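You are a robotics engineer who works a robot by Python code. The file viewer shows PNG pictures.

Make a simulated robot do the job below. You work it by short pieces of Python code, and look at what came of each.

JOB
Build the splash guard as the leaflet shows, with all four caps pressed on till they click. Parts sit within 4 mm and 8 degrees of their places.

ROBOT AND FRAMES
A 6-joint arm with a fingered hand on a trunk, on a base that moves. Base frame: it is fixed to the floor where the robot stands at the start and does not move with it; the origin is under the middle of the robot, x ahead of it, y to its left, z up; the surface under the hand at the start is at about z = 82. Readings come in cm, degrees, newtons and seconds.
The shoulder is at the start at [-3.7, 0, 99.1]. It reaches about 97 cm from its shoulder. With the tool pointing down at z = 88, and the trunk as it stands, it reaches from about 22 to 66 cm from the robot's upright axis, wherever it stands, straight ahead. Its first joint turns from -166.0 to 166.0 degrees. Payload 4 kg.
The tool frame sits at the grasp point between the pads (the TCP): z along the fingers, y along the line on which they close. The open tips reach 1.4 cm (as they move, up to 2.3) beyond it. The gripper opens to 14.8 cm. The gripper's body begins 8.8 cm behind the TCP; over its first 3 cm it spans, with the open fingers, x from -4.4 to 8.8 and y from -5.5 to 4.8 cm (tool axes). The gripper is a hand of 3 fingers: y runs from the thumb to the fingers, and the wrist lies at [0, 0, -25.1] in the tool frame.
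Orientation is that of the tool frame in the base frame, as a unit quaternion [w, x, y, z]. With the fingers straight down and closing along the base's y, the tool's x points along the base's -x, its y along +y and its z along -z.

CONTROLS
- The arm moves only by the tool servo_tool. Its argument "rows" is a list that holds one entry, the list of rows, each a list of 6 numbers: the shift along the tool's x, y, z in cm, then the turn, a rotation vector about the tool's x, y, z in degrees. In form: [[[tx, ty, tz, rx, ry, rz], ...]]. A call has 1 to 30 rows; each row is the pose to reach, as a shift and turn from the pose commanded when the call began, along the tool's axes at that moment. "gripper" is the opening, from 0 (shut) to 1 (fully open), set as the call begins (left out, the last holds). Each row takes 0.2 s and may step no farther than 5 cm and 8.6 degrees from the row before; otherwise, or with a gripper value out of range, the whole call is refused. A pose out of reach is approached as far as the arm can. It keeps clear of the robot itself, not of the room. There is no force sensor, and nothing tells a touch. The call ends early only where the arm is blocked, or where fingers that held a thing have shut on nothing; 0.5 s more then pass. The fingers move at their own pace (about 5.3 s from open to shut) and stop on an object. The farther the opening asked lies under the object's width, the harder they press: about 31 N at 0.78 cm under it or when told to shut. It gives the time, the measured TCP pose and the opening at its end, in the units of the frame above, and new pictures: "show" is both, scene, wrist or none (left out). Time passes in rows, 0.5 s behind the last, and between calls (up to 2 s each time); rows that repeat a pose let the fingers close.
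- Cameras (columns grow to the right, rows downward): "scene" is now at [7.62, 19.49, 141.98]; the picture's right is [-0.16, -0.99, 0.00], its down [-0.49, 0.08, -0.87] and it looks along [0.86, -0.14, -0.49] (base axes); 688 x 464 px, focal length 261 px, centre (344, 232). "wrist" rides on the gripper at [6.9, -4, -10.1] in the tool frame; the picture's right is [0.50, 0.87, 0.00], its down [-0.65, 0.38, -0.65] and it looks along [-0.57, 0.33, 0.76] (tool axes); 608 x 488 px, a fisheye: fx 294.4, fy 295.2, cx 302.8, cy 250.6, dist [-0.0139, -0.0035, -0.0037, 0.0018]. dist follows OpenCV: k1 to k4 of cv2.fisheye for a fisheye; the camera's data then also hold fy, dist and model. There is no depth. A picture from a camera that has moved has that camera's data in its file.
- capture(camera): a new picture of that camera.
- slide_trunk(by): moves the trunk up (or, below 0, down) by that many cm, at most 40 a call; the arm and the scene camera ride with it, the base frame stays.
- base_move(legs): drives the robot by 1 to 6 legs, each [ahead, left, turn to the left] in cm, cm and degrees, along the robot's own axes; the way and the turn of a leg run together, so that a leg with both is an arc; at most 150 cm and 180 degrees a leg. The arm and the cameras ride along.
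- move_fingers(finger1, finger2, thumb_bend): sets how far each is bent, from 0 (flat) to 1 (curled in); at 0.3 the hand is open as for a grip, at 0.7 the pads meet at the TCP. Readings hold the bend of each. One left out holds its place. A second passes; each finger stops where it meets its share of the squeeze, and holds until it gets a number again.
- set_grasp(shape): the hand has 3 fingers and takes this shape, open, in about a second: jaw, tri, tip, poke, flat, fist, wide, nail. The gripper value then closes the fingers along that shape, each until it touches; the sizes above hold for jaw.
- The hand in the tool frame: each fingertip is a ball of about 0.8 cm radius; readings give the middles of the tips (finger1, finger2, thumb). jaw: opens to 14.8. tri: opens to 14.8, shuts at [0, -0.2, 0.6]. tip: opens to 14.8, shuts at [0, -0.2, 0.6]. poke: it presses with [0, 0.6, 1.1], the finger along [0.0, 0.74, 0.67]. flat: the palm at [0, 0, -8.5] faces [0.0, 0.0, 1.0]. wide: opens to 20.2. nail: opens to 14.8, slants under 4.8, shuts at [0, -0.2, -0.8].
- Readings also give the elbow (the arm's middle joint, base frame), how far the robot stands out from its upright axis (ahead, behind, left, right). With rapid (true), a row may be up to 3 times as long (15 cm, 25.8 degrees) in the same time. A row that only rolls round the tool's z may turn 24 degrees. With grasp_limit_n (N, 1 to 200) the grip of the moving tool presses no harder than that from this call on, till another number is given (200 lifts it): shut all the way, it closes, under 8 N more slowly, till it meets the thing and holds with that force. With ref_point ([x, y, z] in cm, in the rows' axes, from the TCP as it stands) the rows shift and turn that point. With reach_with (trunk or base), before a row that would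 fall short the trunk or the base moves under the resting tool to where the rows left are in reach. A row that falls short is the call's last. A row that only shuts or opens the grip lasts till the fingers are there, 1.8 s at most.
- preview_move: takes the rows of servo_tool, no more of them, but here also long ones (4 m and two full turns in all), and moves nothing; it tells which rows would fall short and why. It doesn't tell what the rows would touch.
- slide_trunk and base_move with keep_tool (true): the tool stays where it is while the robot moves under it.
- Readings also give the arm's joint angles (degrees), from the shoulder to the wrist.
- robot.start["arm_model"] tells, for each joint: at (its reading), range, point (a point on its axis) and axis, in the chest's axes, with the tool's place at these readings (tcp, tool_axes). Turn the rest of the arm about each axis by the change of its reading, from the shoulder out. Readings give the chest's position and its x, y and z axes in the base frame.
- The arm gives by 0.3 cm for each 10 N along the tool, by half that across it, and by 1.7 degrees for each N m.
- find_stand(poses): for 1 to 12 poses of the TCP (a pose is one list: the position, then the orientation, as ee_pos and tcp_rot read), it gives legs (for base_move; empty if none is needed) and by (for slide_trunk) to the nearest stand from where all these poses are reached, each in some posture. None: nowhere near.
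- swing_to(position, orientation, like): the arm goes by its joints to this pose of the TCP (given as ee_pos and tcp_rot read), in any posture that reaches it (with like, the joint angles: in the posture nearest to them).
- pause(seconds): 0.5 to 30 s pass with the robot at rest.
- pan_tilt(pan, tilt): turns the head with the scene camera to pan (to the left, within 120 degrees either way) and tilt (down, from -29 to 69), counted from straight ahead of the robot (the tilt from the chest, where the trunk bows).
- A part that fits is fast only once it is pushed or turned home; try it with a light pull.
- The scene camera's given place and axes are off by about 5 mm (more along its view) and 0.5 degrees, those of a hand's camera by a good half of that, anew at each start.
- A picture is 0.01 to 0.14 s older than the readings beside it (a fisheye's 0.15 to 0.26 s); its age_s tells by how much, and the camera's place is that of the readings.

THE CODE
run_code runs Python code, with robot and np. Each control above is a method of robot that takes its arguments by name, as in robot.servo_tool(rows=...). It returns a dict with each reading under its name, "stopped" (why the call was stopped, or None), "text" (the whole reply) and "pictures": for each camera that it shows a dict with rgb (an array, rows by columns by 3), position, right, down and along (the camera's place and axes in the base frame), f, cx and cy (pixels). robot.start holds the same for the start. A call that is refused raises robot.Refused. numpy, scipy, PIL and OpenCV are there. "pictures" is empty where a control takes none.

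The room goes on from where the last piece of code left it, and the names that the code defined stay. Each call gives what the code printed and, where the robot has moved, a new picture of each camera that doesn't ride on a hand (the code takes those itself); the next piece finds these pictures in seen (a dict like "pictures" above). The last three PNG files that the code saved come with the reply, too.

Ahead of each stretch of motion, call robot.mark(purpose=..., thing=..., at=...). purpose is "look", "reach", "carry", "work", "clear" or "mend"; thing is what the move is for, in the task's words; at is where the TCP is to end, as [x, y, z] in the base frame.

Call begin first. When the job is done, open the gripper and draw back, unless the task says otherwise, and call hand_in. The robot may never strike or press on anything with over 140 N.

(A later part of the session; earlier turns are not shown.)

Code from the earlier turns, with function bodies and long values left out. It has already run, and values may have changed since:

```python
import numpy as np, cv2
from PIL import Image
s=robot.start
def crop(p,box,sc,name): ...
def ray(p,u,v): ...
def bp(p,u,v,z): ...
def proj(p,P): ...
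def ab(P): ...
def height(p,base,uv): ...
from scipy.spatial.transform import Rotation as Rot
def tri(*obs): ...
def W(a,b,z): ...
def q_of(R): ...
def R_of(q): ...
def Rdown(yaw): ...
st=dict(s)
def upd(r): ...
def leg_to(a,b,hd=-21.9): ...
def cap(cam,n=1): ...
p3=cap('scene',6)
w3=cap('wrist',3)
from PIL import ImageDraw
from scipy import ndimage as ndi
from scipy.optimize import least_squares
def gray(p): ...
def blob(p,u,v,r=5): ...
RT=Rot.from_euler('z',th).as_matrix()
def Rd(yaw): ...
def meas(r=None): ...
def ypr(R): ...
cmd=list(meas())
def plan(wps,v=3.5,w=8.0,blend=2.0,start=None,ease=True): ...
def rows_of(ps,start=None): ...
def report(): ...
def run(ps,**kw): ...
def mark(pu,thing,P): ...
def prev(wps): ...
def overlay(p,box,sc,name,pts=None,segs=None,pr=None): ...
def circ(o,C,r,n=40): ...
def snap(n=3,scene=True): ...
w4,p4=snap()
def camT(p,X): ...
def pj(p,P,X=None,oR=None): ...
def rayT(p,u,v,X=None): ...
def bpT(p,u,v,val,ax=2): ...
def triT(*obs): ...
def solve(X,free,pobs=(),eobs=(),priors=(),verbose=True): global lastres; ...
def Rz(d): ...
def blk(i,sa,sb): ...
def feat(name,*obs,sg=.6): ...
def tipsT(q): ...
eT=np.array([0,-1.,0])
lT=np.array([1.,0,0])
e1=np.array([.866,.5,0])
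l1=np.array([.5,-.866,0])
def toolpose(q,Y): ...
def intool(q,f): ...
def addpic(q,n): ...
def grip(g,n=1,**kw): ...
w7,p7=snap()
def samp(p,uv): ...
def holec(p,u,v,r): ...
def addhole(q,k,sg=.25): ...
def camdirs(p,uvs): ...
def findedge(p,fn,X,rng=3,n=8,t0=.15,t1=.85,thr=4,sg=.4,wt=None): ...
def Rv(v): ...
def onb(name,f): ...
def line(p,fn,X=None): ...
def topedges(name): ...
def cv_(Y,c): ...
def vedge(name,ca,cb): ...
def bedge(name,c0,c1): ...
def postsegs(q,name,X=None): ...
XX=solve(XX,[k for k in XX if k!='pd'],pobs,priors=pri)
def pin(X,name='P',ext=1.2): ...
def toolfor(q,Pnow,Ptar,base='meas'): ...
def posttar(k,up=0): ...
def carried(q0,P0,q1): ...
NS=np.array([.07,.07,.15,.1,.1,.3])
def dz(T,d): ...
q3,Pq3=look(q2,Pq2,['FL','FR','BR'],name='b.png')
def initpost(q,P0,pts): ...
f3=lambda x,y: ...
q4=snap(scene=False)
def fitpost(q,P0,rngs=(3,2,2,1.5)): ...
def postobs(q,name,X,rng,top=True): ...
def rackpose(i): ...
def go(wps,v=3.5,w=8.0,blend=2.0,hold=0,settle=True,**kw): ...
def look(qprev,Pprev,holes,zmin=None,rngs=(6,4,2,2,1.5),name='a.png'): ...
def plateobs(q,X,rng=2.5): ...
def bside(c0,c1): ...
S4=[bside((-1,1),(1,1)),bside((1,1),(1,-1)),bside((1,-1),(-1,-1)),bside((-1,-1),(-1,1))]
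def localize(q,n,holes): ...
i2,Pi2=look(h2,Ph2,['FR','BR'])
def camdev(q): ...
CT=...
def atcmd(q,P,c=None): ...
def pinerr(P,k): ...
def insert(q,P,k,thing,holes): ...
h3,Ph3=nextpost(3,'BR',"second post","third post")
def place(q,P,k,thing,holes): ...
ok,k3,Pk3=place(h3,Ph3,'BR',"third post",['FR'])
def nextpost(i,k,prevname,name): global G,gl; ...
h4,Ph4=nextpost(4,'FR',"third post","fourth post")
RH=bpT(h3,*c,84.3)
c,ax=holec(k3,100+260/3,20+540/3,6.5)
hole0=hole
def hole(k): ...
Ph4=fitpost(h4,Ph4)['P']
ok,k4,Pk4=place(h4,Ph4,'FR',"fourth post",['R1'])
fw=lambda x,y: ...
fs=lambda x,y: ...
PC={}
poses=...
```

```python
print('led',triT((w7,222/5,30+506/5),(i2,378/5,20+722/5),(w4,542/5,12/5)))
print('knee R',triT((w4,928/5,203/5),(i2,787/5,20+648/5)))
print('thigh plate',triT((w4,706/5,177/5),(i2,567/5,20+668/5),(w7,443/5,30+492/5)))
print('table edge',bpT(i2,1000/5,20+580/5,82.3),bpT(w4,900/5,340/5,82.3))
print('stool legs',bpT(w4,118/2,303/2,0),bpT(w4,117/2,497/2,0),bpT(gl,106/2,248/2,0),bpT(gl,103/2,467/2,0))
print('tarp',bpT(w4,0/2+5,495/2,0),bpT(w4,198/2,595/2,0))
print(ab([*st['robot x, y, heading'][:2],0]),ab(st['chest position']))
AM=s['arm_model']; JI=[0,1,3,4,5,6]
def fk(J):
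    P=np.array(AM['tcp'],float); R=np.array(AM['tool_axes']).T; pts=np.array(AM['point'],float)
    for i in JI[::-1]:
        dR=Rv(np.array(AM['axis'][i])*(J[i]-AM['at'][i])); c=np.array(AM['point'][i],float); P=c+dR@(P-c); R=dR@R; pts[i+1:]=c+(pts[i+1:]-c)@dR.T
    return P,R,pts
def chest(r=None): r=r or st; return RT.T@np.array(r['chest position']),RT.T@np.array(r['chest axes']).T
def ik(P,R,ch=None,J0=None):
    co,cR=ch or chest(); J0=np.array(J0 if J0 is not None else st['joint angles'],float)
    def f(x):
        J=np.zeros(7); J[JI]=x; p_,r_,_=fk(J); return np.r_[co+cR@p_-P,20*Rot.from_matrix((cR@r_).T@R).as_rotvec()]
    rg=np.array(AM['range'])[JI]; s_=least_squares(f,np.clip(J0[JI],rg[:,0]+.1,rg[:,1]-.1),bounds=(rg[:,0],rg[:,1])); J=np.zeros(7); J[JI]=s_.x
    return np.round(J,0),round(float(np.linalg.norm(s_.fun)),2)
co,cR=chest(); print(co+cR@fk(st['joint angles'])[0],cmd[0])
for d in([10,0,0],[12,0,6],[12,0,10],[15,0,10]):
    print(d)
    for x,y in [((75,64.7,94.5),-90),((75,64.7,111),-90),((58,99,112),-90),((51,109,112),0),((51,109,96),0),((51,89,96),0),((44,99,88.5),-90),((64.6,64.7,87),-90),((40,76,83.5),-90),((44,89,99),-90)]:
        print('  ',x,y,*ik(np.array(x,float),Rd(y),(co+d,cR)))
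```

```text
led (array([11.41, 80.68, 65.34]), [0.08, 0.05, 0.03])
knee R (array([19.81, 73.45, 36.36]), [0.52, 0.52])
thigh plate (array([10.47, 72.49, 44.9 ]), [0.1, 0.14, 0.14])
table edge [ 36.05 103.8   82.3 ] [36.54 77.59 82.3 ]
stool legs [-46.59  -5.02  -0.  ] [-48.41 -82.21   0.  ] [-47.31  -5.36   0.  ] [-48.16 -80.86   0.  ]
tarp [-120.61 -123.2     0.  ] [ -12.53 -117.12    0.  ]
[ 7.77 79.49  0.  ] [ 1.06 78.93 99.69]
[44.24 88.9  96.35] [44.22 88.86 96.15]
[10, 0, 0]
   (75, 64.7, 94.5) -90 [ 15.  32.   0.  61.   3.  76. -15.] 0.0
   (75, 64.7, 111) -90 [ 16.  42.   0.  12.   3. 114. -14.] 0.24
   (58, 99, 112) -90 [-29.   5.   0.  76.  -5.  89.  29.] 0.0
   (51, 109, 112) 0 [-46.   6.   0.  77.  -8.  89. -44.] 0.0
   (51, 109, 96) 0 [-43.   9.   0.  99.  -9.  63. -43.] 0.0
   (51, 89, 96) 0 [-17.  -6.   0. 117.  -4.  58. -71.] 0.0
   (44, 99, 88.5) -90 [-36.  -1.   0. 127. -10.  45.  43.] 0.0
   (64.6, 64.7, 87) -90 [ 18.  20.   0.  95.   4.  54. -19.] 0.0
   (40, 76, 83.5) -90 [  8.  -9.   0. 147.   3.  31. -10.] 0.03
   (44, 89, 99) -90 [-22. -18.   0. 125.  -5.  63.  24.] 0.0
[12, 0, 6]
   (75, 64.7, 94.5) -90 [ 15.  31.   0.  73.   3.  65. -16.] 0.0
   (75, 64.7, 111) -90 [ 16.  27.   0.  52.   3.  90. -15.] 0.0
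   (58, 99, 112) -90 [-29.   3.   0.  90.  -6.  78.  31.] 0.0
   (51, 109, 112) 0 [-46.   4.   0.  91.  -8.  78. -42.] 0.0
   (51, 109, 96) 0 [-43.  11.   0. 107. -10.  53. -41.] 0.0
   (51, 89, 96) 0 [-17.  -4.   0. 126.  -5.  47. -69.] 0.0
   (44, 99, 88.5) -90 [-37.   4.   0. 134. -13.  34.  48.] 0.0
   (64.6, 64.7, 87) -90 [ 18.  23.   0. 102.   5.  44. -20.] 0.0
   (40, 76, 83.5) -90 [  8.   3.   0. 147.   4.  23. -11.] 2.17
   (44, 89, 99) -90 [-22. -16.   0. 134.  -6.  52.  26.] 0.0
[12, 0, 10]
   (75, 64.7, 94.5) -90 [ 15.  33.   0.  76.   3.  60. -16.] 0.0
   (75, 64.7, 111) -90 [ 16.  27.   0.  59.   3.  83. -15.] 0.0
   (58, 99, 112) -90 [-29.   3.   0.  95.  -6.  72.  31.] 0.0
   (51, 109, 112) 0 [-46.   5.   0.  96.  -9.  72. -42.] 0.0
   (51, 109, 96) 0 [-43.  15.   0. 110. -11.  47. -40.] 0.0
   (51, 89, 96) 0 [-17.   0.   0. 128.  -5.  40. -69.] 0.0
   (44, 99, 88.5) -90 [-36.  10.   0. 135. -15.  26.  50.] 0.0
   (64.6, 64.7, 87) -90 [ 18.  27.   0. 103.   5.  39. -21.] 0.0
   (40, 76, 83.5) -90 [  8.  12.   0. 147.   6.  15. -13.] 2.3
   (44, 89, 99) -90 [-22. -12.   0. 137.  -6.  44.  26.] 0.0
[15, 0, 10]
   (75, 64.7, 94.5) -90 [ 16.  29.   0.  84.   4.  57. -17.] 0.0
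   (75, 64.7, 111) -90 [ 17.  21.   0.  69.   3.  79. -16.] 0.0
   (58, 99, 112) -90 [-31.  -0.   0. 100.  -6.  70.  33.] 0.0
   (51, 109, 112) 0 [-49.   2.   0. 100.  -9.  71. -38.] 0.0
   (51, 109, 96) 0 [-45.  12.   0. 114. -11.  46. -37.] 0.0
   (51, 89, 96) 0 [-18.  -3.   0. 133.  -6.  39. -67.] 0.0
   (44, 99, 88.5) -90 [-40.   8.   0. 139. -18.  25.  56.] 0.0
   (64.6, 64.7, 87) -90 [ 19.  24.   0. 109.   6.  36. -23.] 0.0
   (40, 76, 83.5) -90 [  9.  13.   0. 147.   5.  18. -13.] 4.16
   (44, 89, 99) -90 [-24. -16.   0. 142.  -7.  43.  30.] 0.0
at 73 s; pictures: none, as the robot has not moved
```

```python
def toolray(q,u,v):
    o,d=rayT(q,u,v); oc,Rc=camT(q,XX); return CT[0],CT[1]@Rc.T@d
def onplane(q,u,v,e,l,h):
    o,d=toolray(q,u,v); P=o+d*(h-o@l)/(d@l); return np.array([P@e,P[2]])
f45=lambda x,y:(230+x/4.5,90+y/4.5)
print('thumb r=1.32')
for xy in [(108,593),(60,532),(12,560),(190,640),(150,668),(40,625),(140,545)]: print(xy,onplane(q4,*f45(*xy),eT,lT,.9))
for xy in [(200,505),(260,520),(302,580),(140,525)]: print('sil',xy,onplane(q4,*f45(*xy),eT,lT,.4))
print('thumb r=3.5')
for xy in [(163,597),(100,527),(53,570),(265,630),(205,673),(90,635),(200,550)]: print(xy,onplane(w4,180+xy[0]/5,80+xy[1]/5,eT,lT,.9))
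print('mid',onplane(w4,134,229.5,eT,lT,1.),onplane(w4,104,232,eT,lT,1.),onplane(w4,949/2,232,e1,l1,1.),onplane(w4,829/2,187,e1,l1,.9))
print('mid closed',onplane(q3,*f3(200,643),eT,lT,1.))
print(ik(np.array([75,64.7,109.5]),Rd(-90),(co+[13,0,0],cR)))
```

```text
thumb r=1.32
(108, 593) [ 2.71 -1.71]
(60, 532) [ 3.22 -1.21]
(12, 560) [ 3.52 -1.82]
(190, 640) [ 1.98 -1.83]
(150, 668) [ 2.26 -2.37]
(40, 625) [ 3.16 -2.42]
(140, 545) [ 2.54 -0.89]
sil (200, 505) [1.9  0.97]
sil (260, 520) [1.24 1.21]
sil (302, 580) [0.74 0.51]
sil (140, 525) [2.45 0.18]
thumb r=3.5
(163, 597) [ 4.38 -1.49]
(100, 527) [ 5.04 -1.  ]
(53, 570) [ 5.17 -1.73]
(265, 630) [ 3.61 -1.35]
(205, 673) [ 3.9 -2.1]
(90, 635) [ 4.72 -2.23]
(200, 550) [ 4.29 -0.74]
mid [ 6.07 -4.44] [ 6.77 -4.98] [ 5.88 -4.36] [ 5.01 -1.02]
mid closed [ 5.17 -4.09]
(array([ 17.,  27.,   0.,  45.,   3.,  97., -15.]), 0.0)
at 73 s; pictures: none, as the robot has not moved
```

```python
c0=cmd[0].copy(); mark("clear","fourth post",(46,86,106)); grip(.37)
go([((c0[0]+.3,c0[1],102.5),-89.8),((46,86,106),-89.8)],v=3,blend=1.5,hold=1)
b0,sb0=snap(); localize(b0,'b0',[]); print(camdev(b0)); st0=dict(st)
overlay(b0,(0,0,608,488),2,'b.png',segs=[line(b0,f) for f in S4[:4]])
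mark("reach","blue back panel",(59,86,106))
r=upd(robot.base_move(legs=[[13,0,0]])); print(r['text'])
b1,sb1=snap()
overlay(b1,(0,0,608,488),2,'a.png',segs=[line(b1,f) for f in S4[:4]])
```

```text
t 74.0 tcp [44.06 88.89 96.  ] ypr [-89.29  -1.65  -0.  ] | err [-0.16  0.03 -0.15] [-0.01  0.1  -0.34] | w 5.52 tips [[3.05, 1.77, 0.54], [-3.08, 1.82, 0.59], [-0.04, -3.51, 0.55]] J [-15.4, -2.9, 0.0, 112.7, -4.0, 57.6, 17.0] trunk [-14.0, 17.7] stop None
t 75.8 tcp [ 46.02  85.99 105.93] ypr [-89.86  -0.32   0.06] | err [ 0.02 -0.01 -0.07] [-0.06 -0.32  0.06] | w 5.51 tips [[3.05, 1.77, 0.54], [-3.08, 1.82, 0.59], [-0.04, -3.51, 0.55]] J [-10.8, -4.6, 0.0, 97.6, -2.3, 75.5, 11.5] trunk [-14.0, 17.7] stop None
[] [2, 26, 17, 8, 31] n [-0.09  0.09  0.1   0.1   0.07 -0.16]
[ 0.13  0.04 -0.02  0.05 -0.14 -0.08]
time_s: 77.5
ee_pos: [86.97, 58.08, 105.94]
tcp_rot: [0.001, 0.827, 0.562, 0.001]
grip_width: 5.51
shape: jaw
bend: [0.55, 0.55, 0.55]
fingertips: [[3.05, 1.77, 0.54], [-3.08, 1.82, 0.59], [-0.04, -3.51, 0.55]]
joint angles: [-10.8, -4.6, 0.0, 97.6, -2.3, 75.5, 11.6]
elbow: [52.97, 64.21, 135.8]
trunk travel left (down, up): [-14.0, 17.7]
robot x, y, heading: [48.81, 65.44, -21.0]
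stands out: [43.2, 31.7, 34.9, 26.0]
chest position: [42.5, 68.07, 99.76]
chest axes: [[0.9138, -0.3538, -0.1993], [0.3611, 0.9325, 0.0], [0.1859, -0.072, 0.9799]]
head pan, tilt: [-11.9, 48.0]
at 78 s; pictures: scene, b.png, a.png
```

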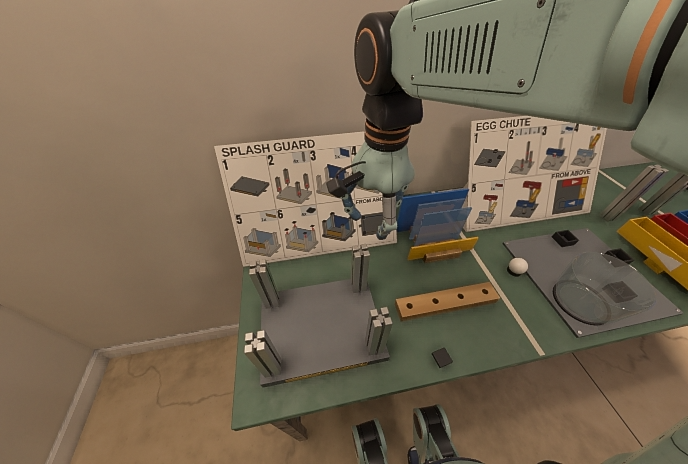

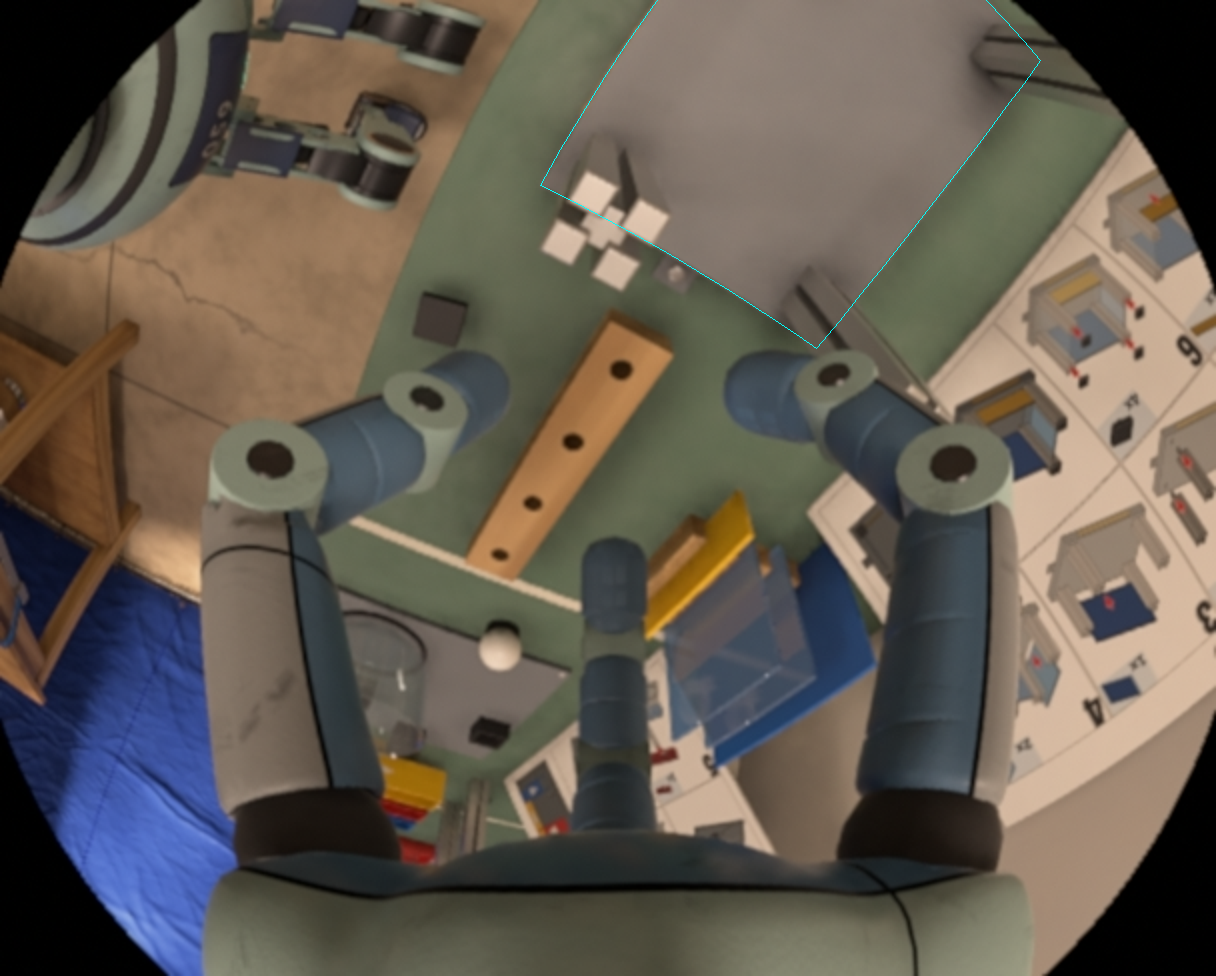

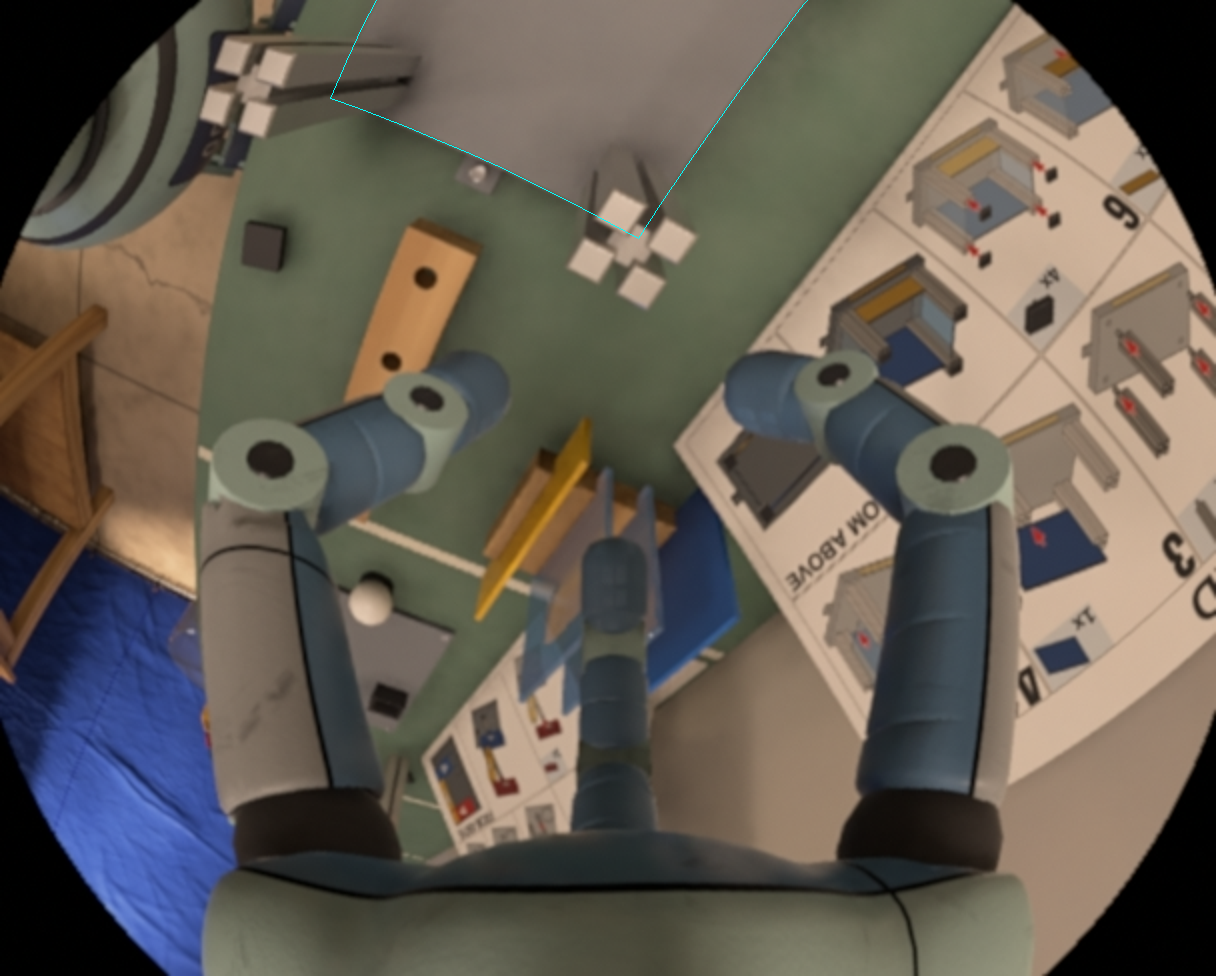

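```python
def rebase(stA,stB):
    oa,Ra=chest(stA); ob,Rb_=chest(stB); dR=Rb_@Ra.T; yw=np.degrees(np.arctan2(dR[1,0],dR[0,0])); dR=Rz(yw)
    P=ob+dR@(cmd[0]-oa); P[2]=cmd[0][2]; cmd[0],cmd[1]=P,dR@cmd[1]; print('cmd',P,ypr(cmd[1]),'meas',meas()[0],ypr(meas()[1]))
rebase(st0,st); b1['cmd']=tuple(cmd)
localize(b1,'b1',[]); print(camdev(b1))
PP={}
PP['FR']=fitpost(b0,posttar('FR',.07))['P']; PP['BR']=fitpost(b1,posttar('BR',.07))['P']; print(hole('FR')(XX),hole('BR')(XX))
mark("reach","blue back panel",(75.4,64.7,95.2))
go([((75.4,64.7,99),-89.8)],gripper=.165,hold=1)
u1,su1=snap()
XX['dblue']=np.array([.2,9.15,12.9]); XX['dc']=np.array([.2,6.17,12.9]); XX['dy']=np.array([.2,9.15,5.])
def pedge(name,dn,c0,c1): return onb(name,lambda Y:[[c[0]*Y[dn][0],c[1]*Y[dn][1],-c[2]*Y[dn][2]] for c in(c0,c1)])
def boxedges(name,dn):
    return [pedge(name,dn,(s_,-1,k),(s_,1,k)) for s_ in(-1,1) for k in(0,1)]+[pedge(name,dn,(s_,t,0),(s_,t,1)) for s_ in(-1,1) for t in(-1,1)]+[pedge(name,dn,(-1,t,k),(1,t,k)) for t in(-1,1) for k in(0,1)]
X=dict(XX); X['Q']=np.r_[PC['blue'],0,0,.3]; X['Q2']=np.r_[PC['c2'],0,0,.3]; X['Q1']=np.r_[PC['c1'],0,0,.3]
overlay(u1,(0,0,608,488),2,'a.png',segs=[line(u1,f,X) for f in boxedges('Q','dblue')]); crop(u1,(180,70,430,400),4,'b.png')
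```

```text
cmd [ 58.94  86.16 106.  ] [-89.69   0.    -0.  ] meas [ 59.03  86.33 105.94] [-89.7   -0.16   0.03]
[] [14, 22, 3] n [ 0.01  0.03  0.12  0.03 -0.   -0.1 ]
[ 0.11  0.04 -0.01  0.06 -0.26 -0.03]
rms [None, 1.0, None]
  P [44.28 88.76 97.82  1.47  1.11  0.15] +- [0.01 0.02 0.08 0.21 0.14 0.29]
rms [None, 0.96, None]
  P [58.21 88.87 98.01  0.64  0.43  0.66] +- [0.02 0.02 0.09 0.18 0.16 0.36]
[44.16 88.87 84.34] [58.17 88.94 84.34]
t 80.0 tcp [75.54 64.89 99.01] ypr [-89.7   -0.16   0.03] | err [0.14 0.19 0.01] [ 0.1  -0.16  0.03] | w 2.44 tips [[1.75, 0.94, 0.57], [-1.8, 0.99, 0.58], [0.0, -2.13, 0.54]] J [16.1, 25.7, 0.0, 63.9, 3.3, 79.1, -15.9] trunk [-14.0, 17.7] stop None
at 80 s; pictures: scene, a.png, b.png
```

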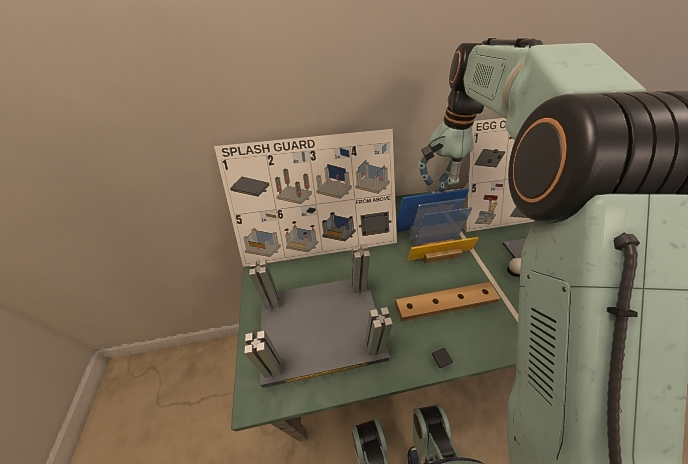

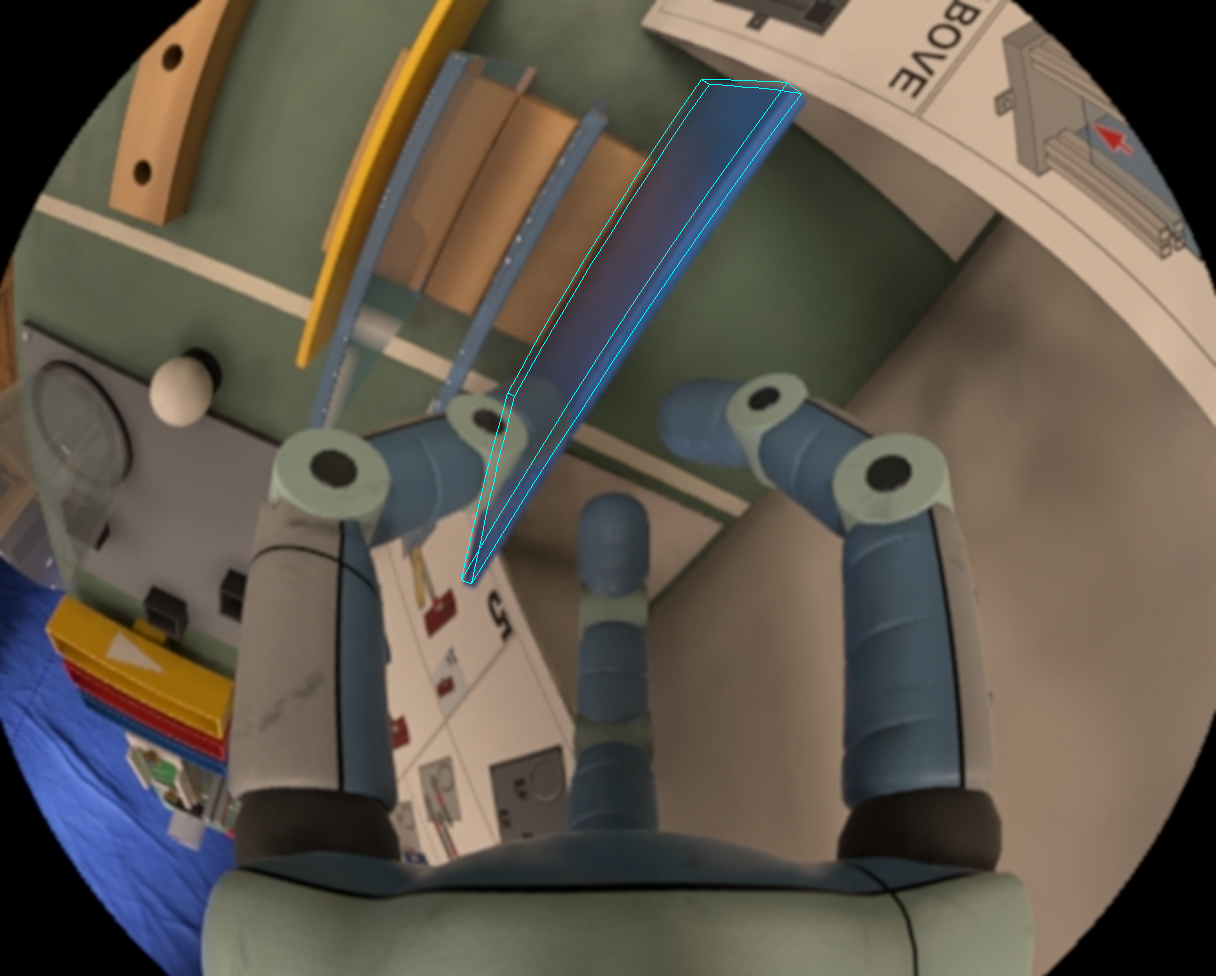

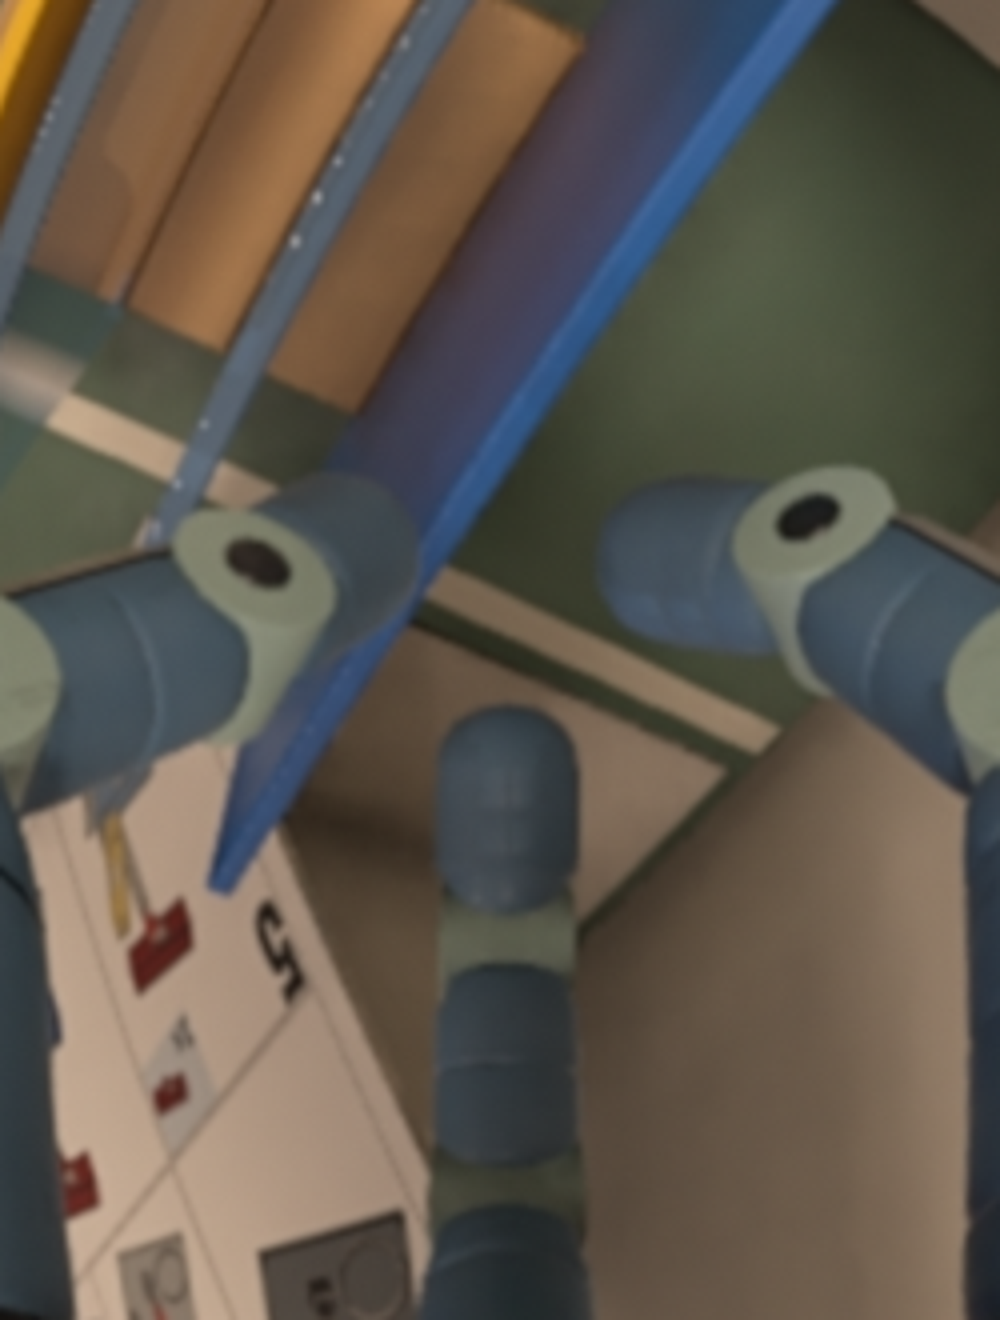

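```python
HM=Image.new('L',(608,488),0); d_=ImageDraw.Draw(HM)
for poly in ([(200,976),(225,790),(255,510),(270,440),(320,422),(370,432),(445,410),(460,390),(520,374),(560,385),(600,400),(606,440),(560,475),(520,500),(470,520),(400,560),(400,800),(400,976)],[(830,976),(835,540),(800,530),(730,490),(650,470),(625,420),(650,378),(740,368),(800,368),(870,425),(930,435),(958,480),(1000,790),(1035,976)],[(572,976),(574,520),(585,460),(640,460),(654,520),(660,976)],[(200,830),(1040,830),(1040,976),(200,976)]):
    d_.polygon([(x/2,y/2) for x,y in poly],fill=255)
HM=ndi.binary_dilation(np.array(HM)>0,iterations=3); yy,xx=np.mgrid[:488,:608]; HM|=np.hypot(xx-303,yy-251)>312
def hits(o,P,boxes):
    for c,R,h in boxes:
        a_=(o-c)@R; d=(P-o)@R; d=np.where(np.abs(d)<1e-9,1e-9,d); t1=(-h-a_)/d; t2=(h-a_)/d
        lo=np.minimum(t1,t2).max(); hi=np.maximum(t1,t2).min()
        if lo<hi and lo<1 and hi>0: return True
    return False
def postbox(k): return (hole(k)(XX)+[0,0,7],Rz(.3),np.array([1.62,1.62,7.1]))
def panbox(P,dn): R=Rv(P[3:]); return (P[:3]-R[:,2]*XX[dn][2]/2,R,XX[dn]*[1,1,.5]+.15)
RACK=(np.array([69.8,64.7,83.6]),np.eye(3),np.array([7.3,5.2,1.7]))
def panelobs(q,name,dn,X,rng,occ=(),thr=5,sg=.4,inner=False,skip=()):
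    o,_=camT(q,X); P=X[name]; R=Rv(P[3:]); h=X[dn]*[1,1,.5]; c=(o-P[:3])@R+[0,0,h[2]]
    vis=lambda ax,s_: s_*c[ax]>h[ax]; E=[]; allp=[]
    for ax in(1,2,0):
        i,j=[k for k in range(3) if k!=ax]
        for si in(-1,1):
            for sj in(-1,1):
                nv=int(vis(i,si))+int(vis(j,sj))
                if nv==0 or (nv==2 and not inner) or (ax,si,sj) in skip: continue
                cs=[]
                for sa in(-1,1):
                    v=[0,0,0]; v[ax]=sa; v[i]=si; v[j]=sj; v[2]=(1-v[2])//2; cs.append(tuple(v))
                f=pedge(name,dn,*cs); L=line(q,f,X); ln=np.linalg.norm(np.diff(L,axis=0),axis=1).sum()
                if ln<4.5: continue
                n=int(np.clip(ln/3,1,30)); m=min(.5,2.5/ln); P0,P1=f(X); D=[]
                for t in np.linspace(m,1-m,n):
                    Pt=P0+t*(P1-P0); uv=pj(q,Pt,X)[0]
                    if not(3<uv[0]<q['rgb'].shape[1]-3 and 3<uv[1]<q['rgb'].shape[0]-3): continue
                    if q.get('dist') is not None and q.get('mask',HM)[int(uv[1]),int(uv[0])]: continue
                    if hits(o,Pt,occ): continue
                    q['_pts']=[]; e=findedge(q,f,X,rng,1,t,t,thr=thr)
                    if e: D.append(e[2][0]); allp+=q['_pts']
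                if D: E.append((q,f,np.array(D),sg))
    q['_pts']=allp; return E
NOM=np.hypot(xx-303,yy-251)>312
w3['mask']=NOM
addpic(u1,'u1'); X=dict(XX); X['Q']=np.r_[PC['blue']+[.1,0,0],0,0,.3]
occ=[RACK,panbox(np.r_[PC['c2'],0,0,.3],'dc'),panbox(np.r_[PC['c1'],0,0,.3],'dc'),panbox(np.r_[PC['yel'],0,0,.3],'dy')]
sb1['id']='sb1'; X['n_sb1']=np.zeros(6)
for rng in(3,2,1.5):
    eo=sum([panelobs(q_,'Q','dblue',X,rng,occ) for q_ in(u1,w3,b0,b1,p3,sb1)],[])
    X=solve(X,['Q','dblue','n_u1','n_sb1'],[(u1,lambda Y:Y['f_leafR'],np.array([641,22])/2,1.)],eo,priors=[lambda Y:Y['n_u1']/NS,lambda Y:Y['n_sb1']/NS],verbose=rng==1.5)
print(X['n_u1'],X['n_sb1']); XX['n_u1']=X['n_u1']; XX['n_sb1']=X['n_sb1']; XX['dblue']=X['dblue']; Qb=X['Q'].copy(); print(camdev(u1),atcmd(u1,Qb))
overlay(u1,(200,20,430,310),4,'a.png',pts=u1['_pts'],segs=[line(u1,f,X) for f in boxedges('Q','dblue')])
overlay(sb1,(385,175,485,270),10,'b.png',pts=sb1['_pts'],segs=[line(sb1,f,X) for f in boxedges('Q','dblue')])
print('c2 top',bpT(u1,597/2,115/2,95.5),bpT(u1,450/2,392/2,95.5),'c1',bpT(u1,460/2,57/2,95.5),bpT(u1,318/2,420/2,95.5))
```

```text
rms [1.07, 1.32, 0.77]
  Q [74.94 64.72 95.49  0.15  0.05  0.28] +- [0.02 0.02 0.03 0.12 0.16 0.13]
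  dblue [ 0.21  9.19 12.99] +- [0.01 0.01 0.05]
[-0.08  0.02 -0.01  0.14  0.05  0.07] [ 0.01  0.01 -0.07  0.17 -0.02 -0.09]
[ 0.11  0.06 -0.1   0.12 -0.17  0.14] [74.82 64.66 95.6   0.03  0.22  0.14]
c2 top [71.47 70.91 95.5 ] [71.57 62.77 95.5 ] c1 [68.14 70.79 95.5 ] [68.22 59.97 95.5 ]
at 80 s; pictures: a.png, b.png
```

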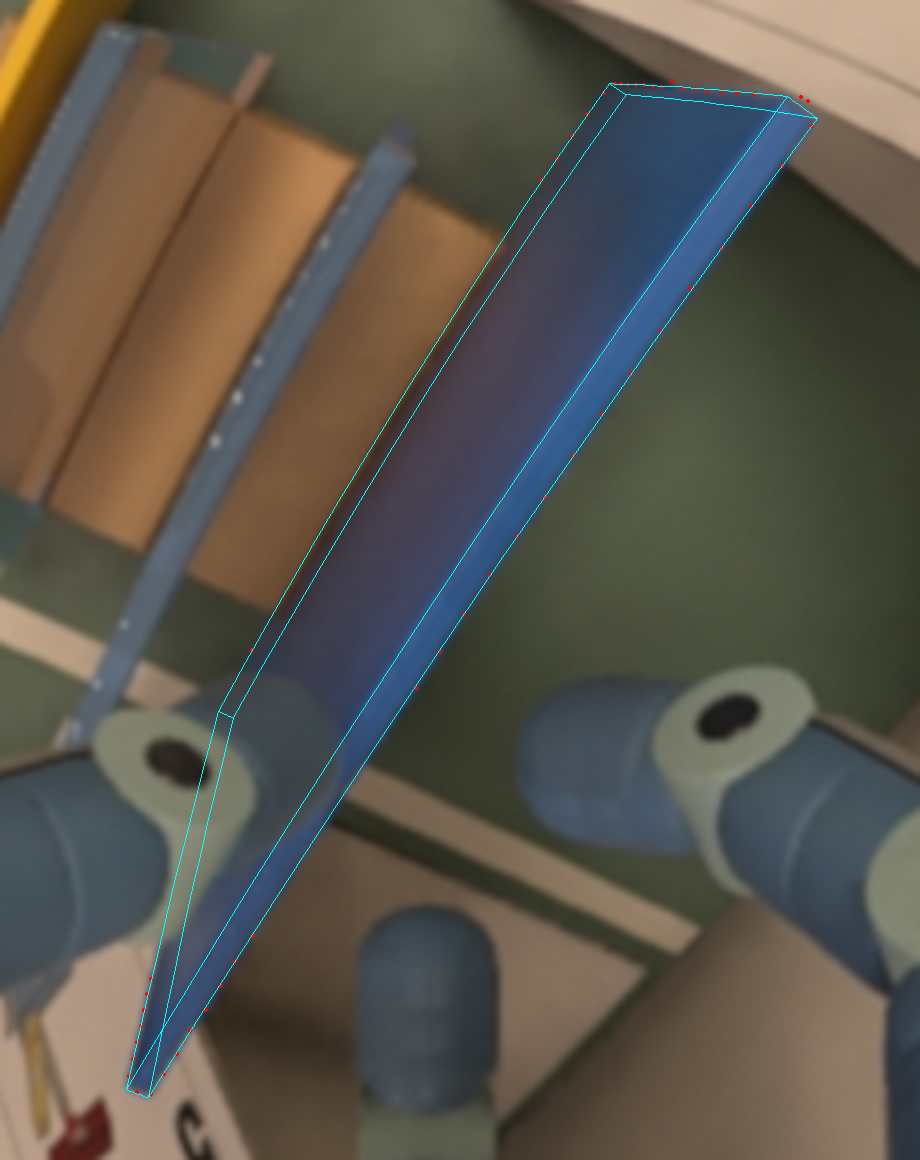

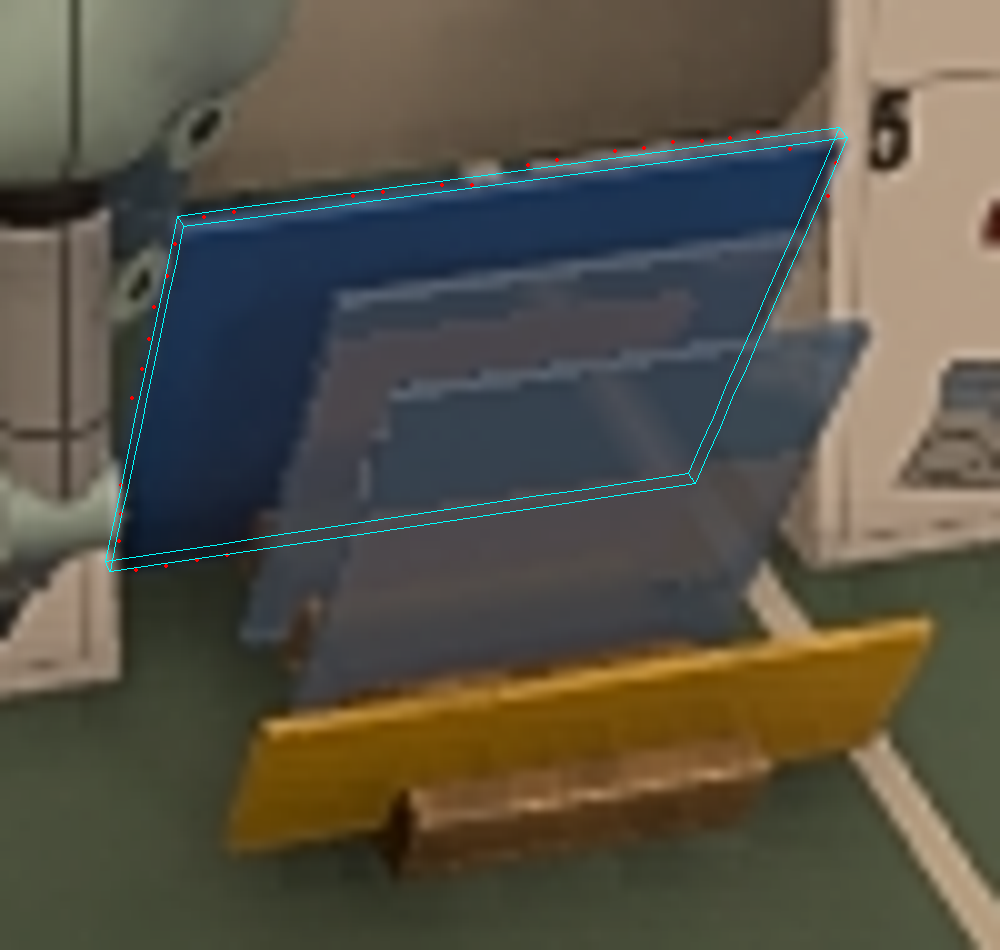

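```python
XX['dblue']=np.array([.2,9.19,13.]); XX['dc']=np.array([.2,6.19,13.]); XX['dy']=np.array([.2,9.19,5.])
go([((75.4,64.68,95.1),-89.8)],v=1.6)
u2=snap(scene=False); crop(u2,(150,20,450,330),3.5,'a.png')
run([(np.array([a_,64.68,95.1]),Rd(-89.8)) for a_ in(75.33,75.25,75.18,75.15)]+[(np.array([75.15,64.68,95.1]),Rd(-89.8))],gripper=0,grasp_limit_n=16)
u3,su3=snap(); crop(u3,(150,20,450,330),3.5,'b.png'); crop(su3,(385,135,495,270),8,'c.png')
```

```text
t 81.3 tcp [75.57 64.92 94.99] ypr [-89.7   -0.16   0.03] | err [ 0.17  0.24 -0.11] [ 0.1  -0.16  0.03] | w 2.44 tips [[1.75, 0.94, 0.57], [-1.8, 0.99, 0.58], [0.0, -2.13, 0.54]] J [15.8, 26.8, 0.0, 68.6, 3.3, 73.3, -16.0] trunk [-14.0, 17.7] stop None
t 83.5 tcp [75.38 64.81 95.09] ypr [-89.7   -0.16   0.03] | err [ 0.23  0.13 -0.01] [ 0.1  -0.16  0.03] | w 0.4 tips [[0.62, 0.51, 0.52], [-0.5, 0.5, 0.49], [0.03, -1.02, 0.62]] J [15.8, 26.5, 0.0, 69.2, 3.3, 73.1, -16.0] trunk [-14.0, 17.7] stop None
at 84 s; pictures: scene, a.png, b.png, c.png
```

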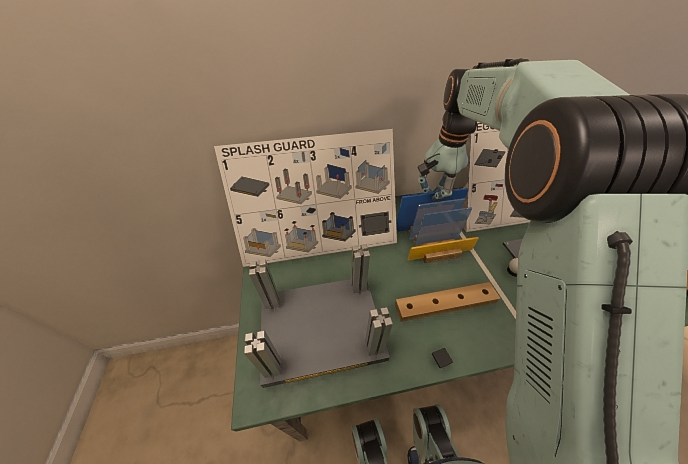

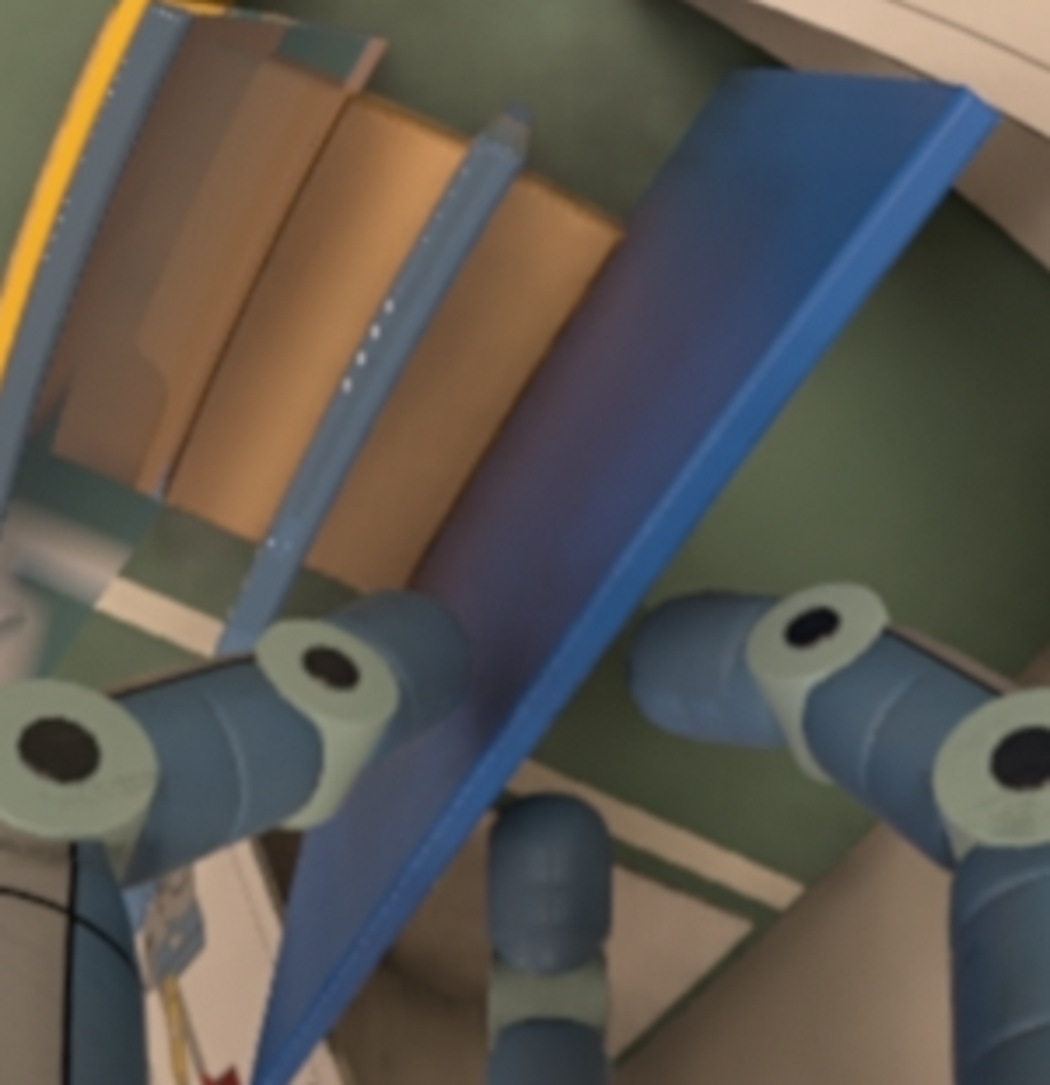

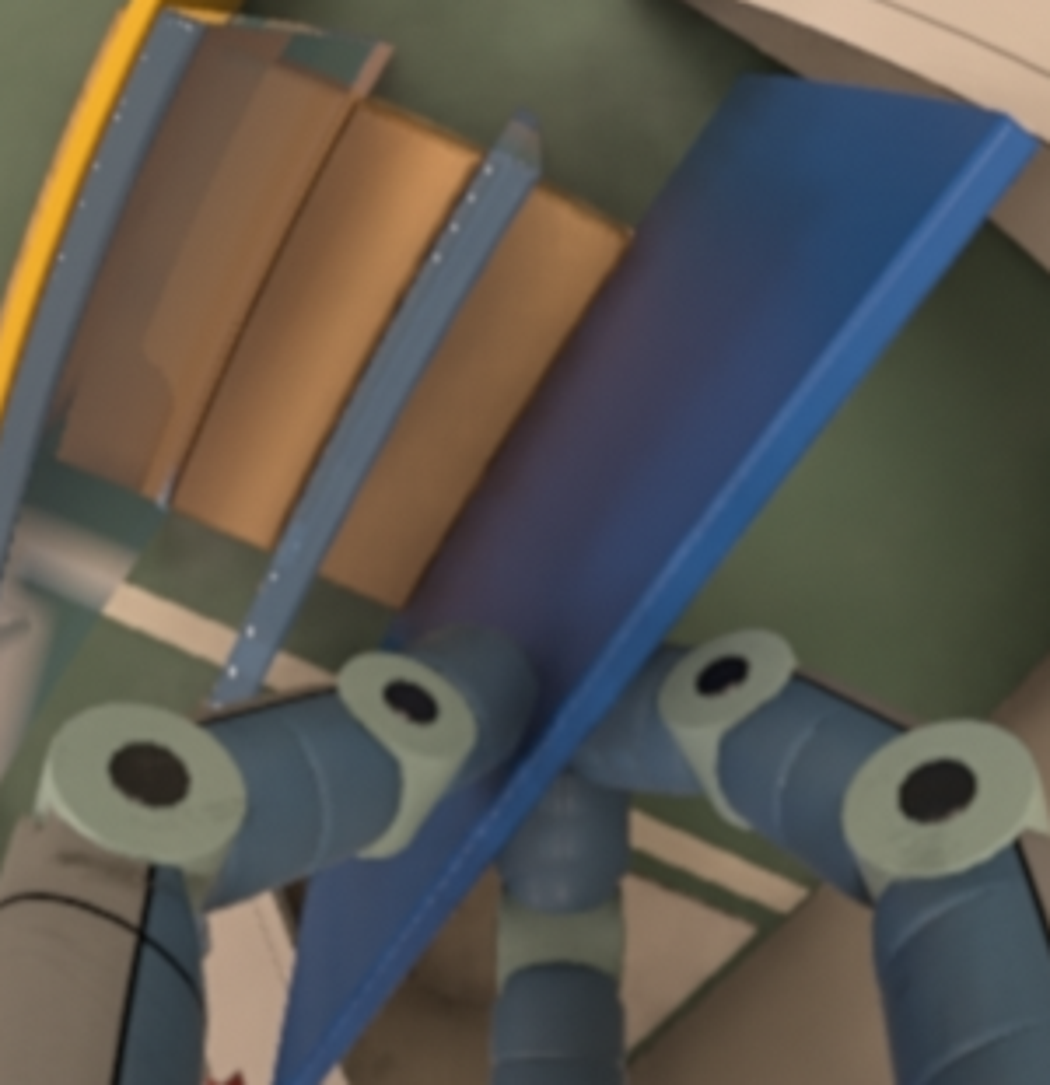

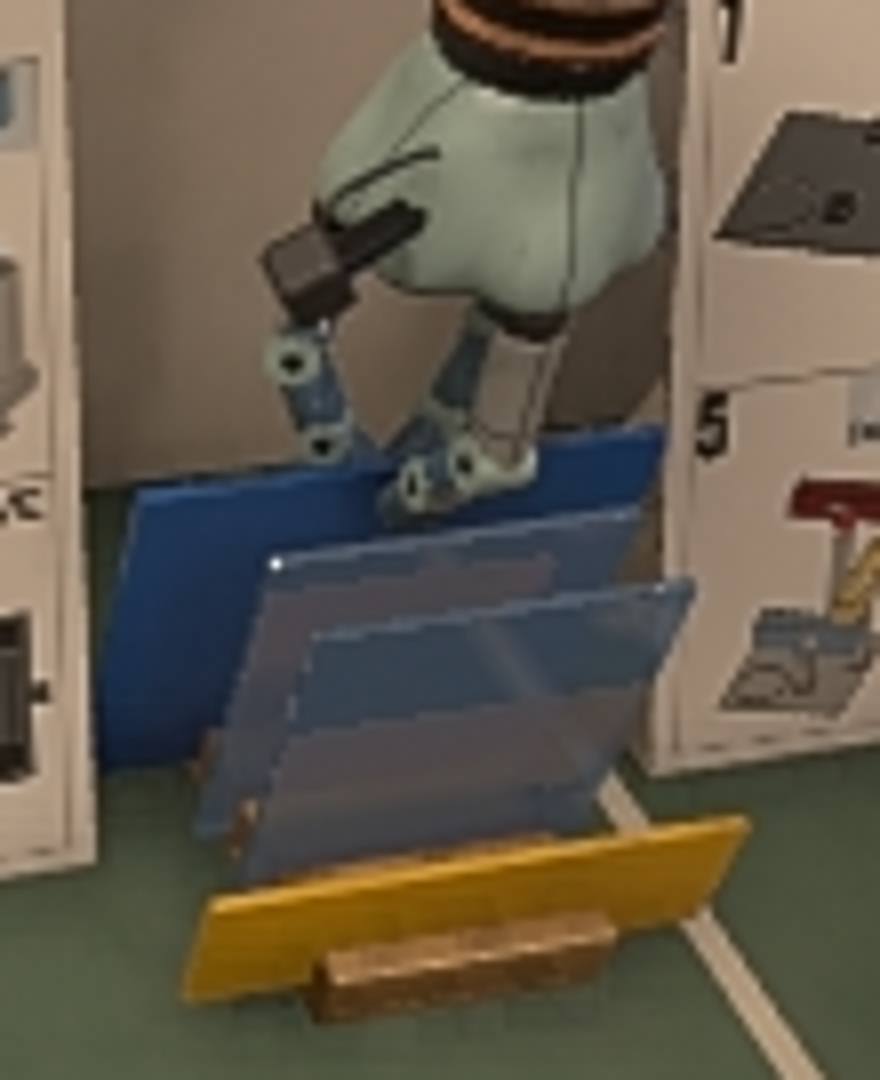

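```python
def fitpanel(q,P0,dn,occ=(),rngs=(8,4,2,1.5),extra=(),inner=False,thr=5):
    X=dict(XX); X['Q']=np.array(P0,float)
    for i,rng in enumerate(rngs):
        eo=sum([panelobs(q_,'Q',dn,X,rng if q_ is q else min(rng,1.5),occ,inner=inner and rng<=2,thr=thr) for q_ in (q,)+(tuple(extra) if rng<=2 else ())],[])
        X=solve(X,['Q'],eobs=eo,priors=[lambda Y:(Y['Q']-P0)/np.array([.5,.5,.5,3,3,3])],verbose=i==len(rngs)-1)
    return X
Q3=fitpanel(u3,Qb,'dblue',[RACK])['Q']
mark("carry","blue back panel",(58.3,99,97))
c0=cmd[0].copy(); go([(c0+[0,0,4.5],None)],v=1.2)
u4,su4=snap(); Pp=carried(u3,Q3,u4); print(Pp); X=fitpanel(u4,Pp,'dblue'); Q4=X['Q'].copy()
overlay(u4,(150,20,470,350),3.3,'a.png',pts=u4['_pts'],segs=[line(u4,f,X) for f in boxedges('Q','dblue')])
```

```text
rms [None, 0.82, 0.24]
  Q [75.17 64.82 95.5   0.13  1.03  0.23] +- [0.01 0.02 0.03 0.1  0.08 0.06]
t 85.0 tcp [75.31 64.65 99.59] ypr [-89.7   -0.16   0.03] | err [ 0.16 -0.03 -0.01] [ 0.1  -0.16  0.03] | w 0.4 tips [[0.5, 0.53, 0.37], [-0.5, 0.5, 0.49], [0.03, -1.1, 0.63]] J [16.3, 25.3, 0.0, 63.7, 3.3, 79.7, -16.1] trunk [-14.0, 17.7] stop None
[ 75.06  64.64 100.18   0.14   1.06   0.25]
rms [None, 1.33, 0.27]
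  Q [ 75.    64.58 100.19   0.95  -0.25   1.38] +- [0.01 0.01 0.03 0.15 0.06 0.06]
at 85 s; pictures: scene, a.png
```

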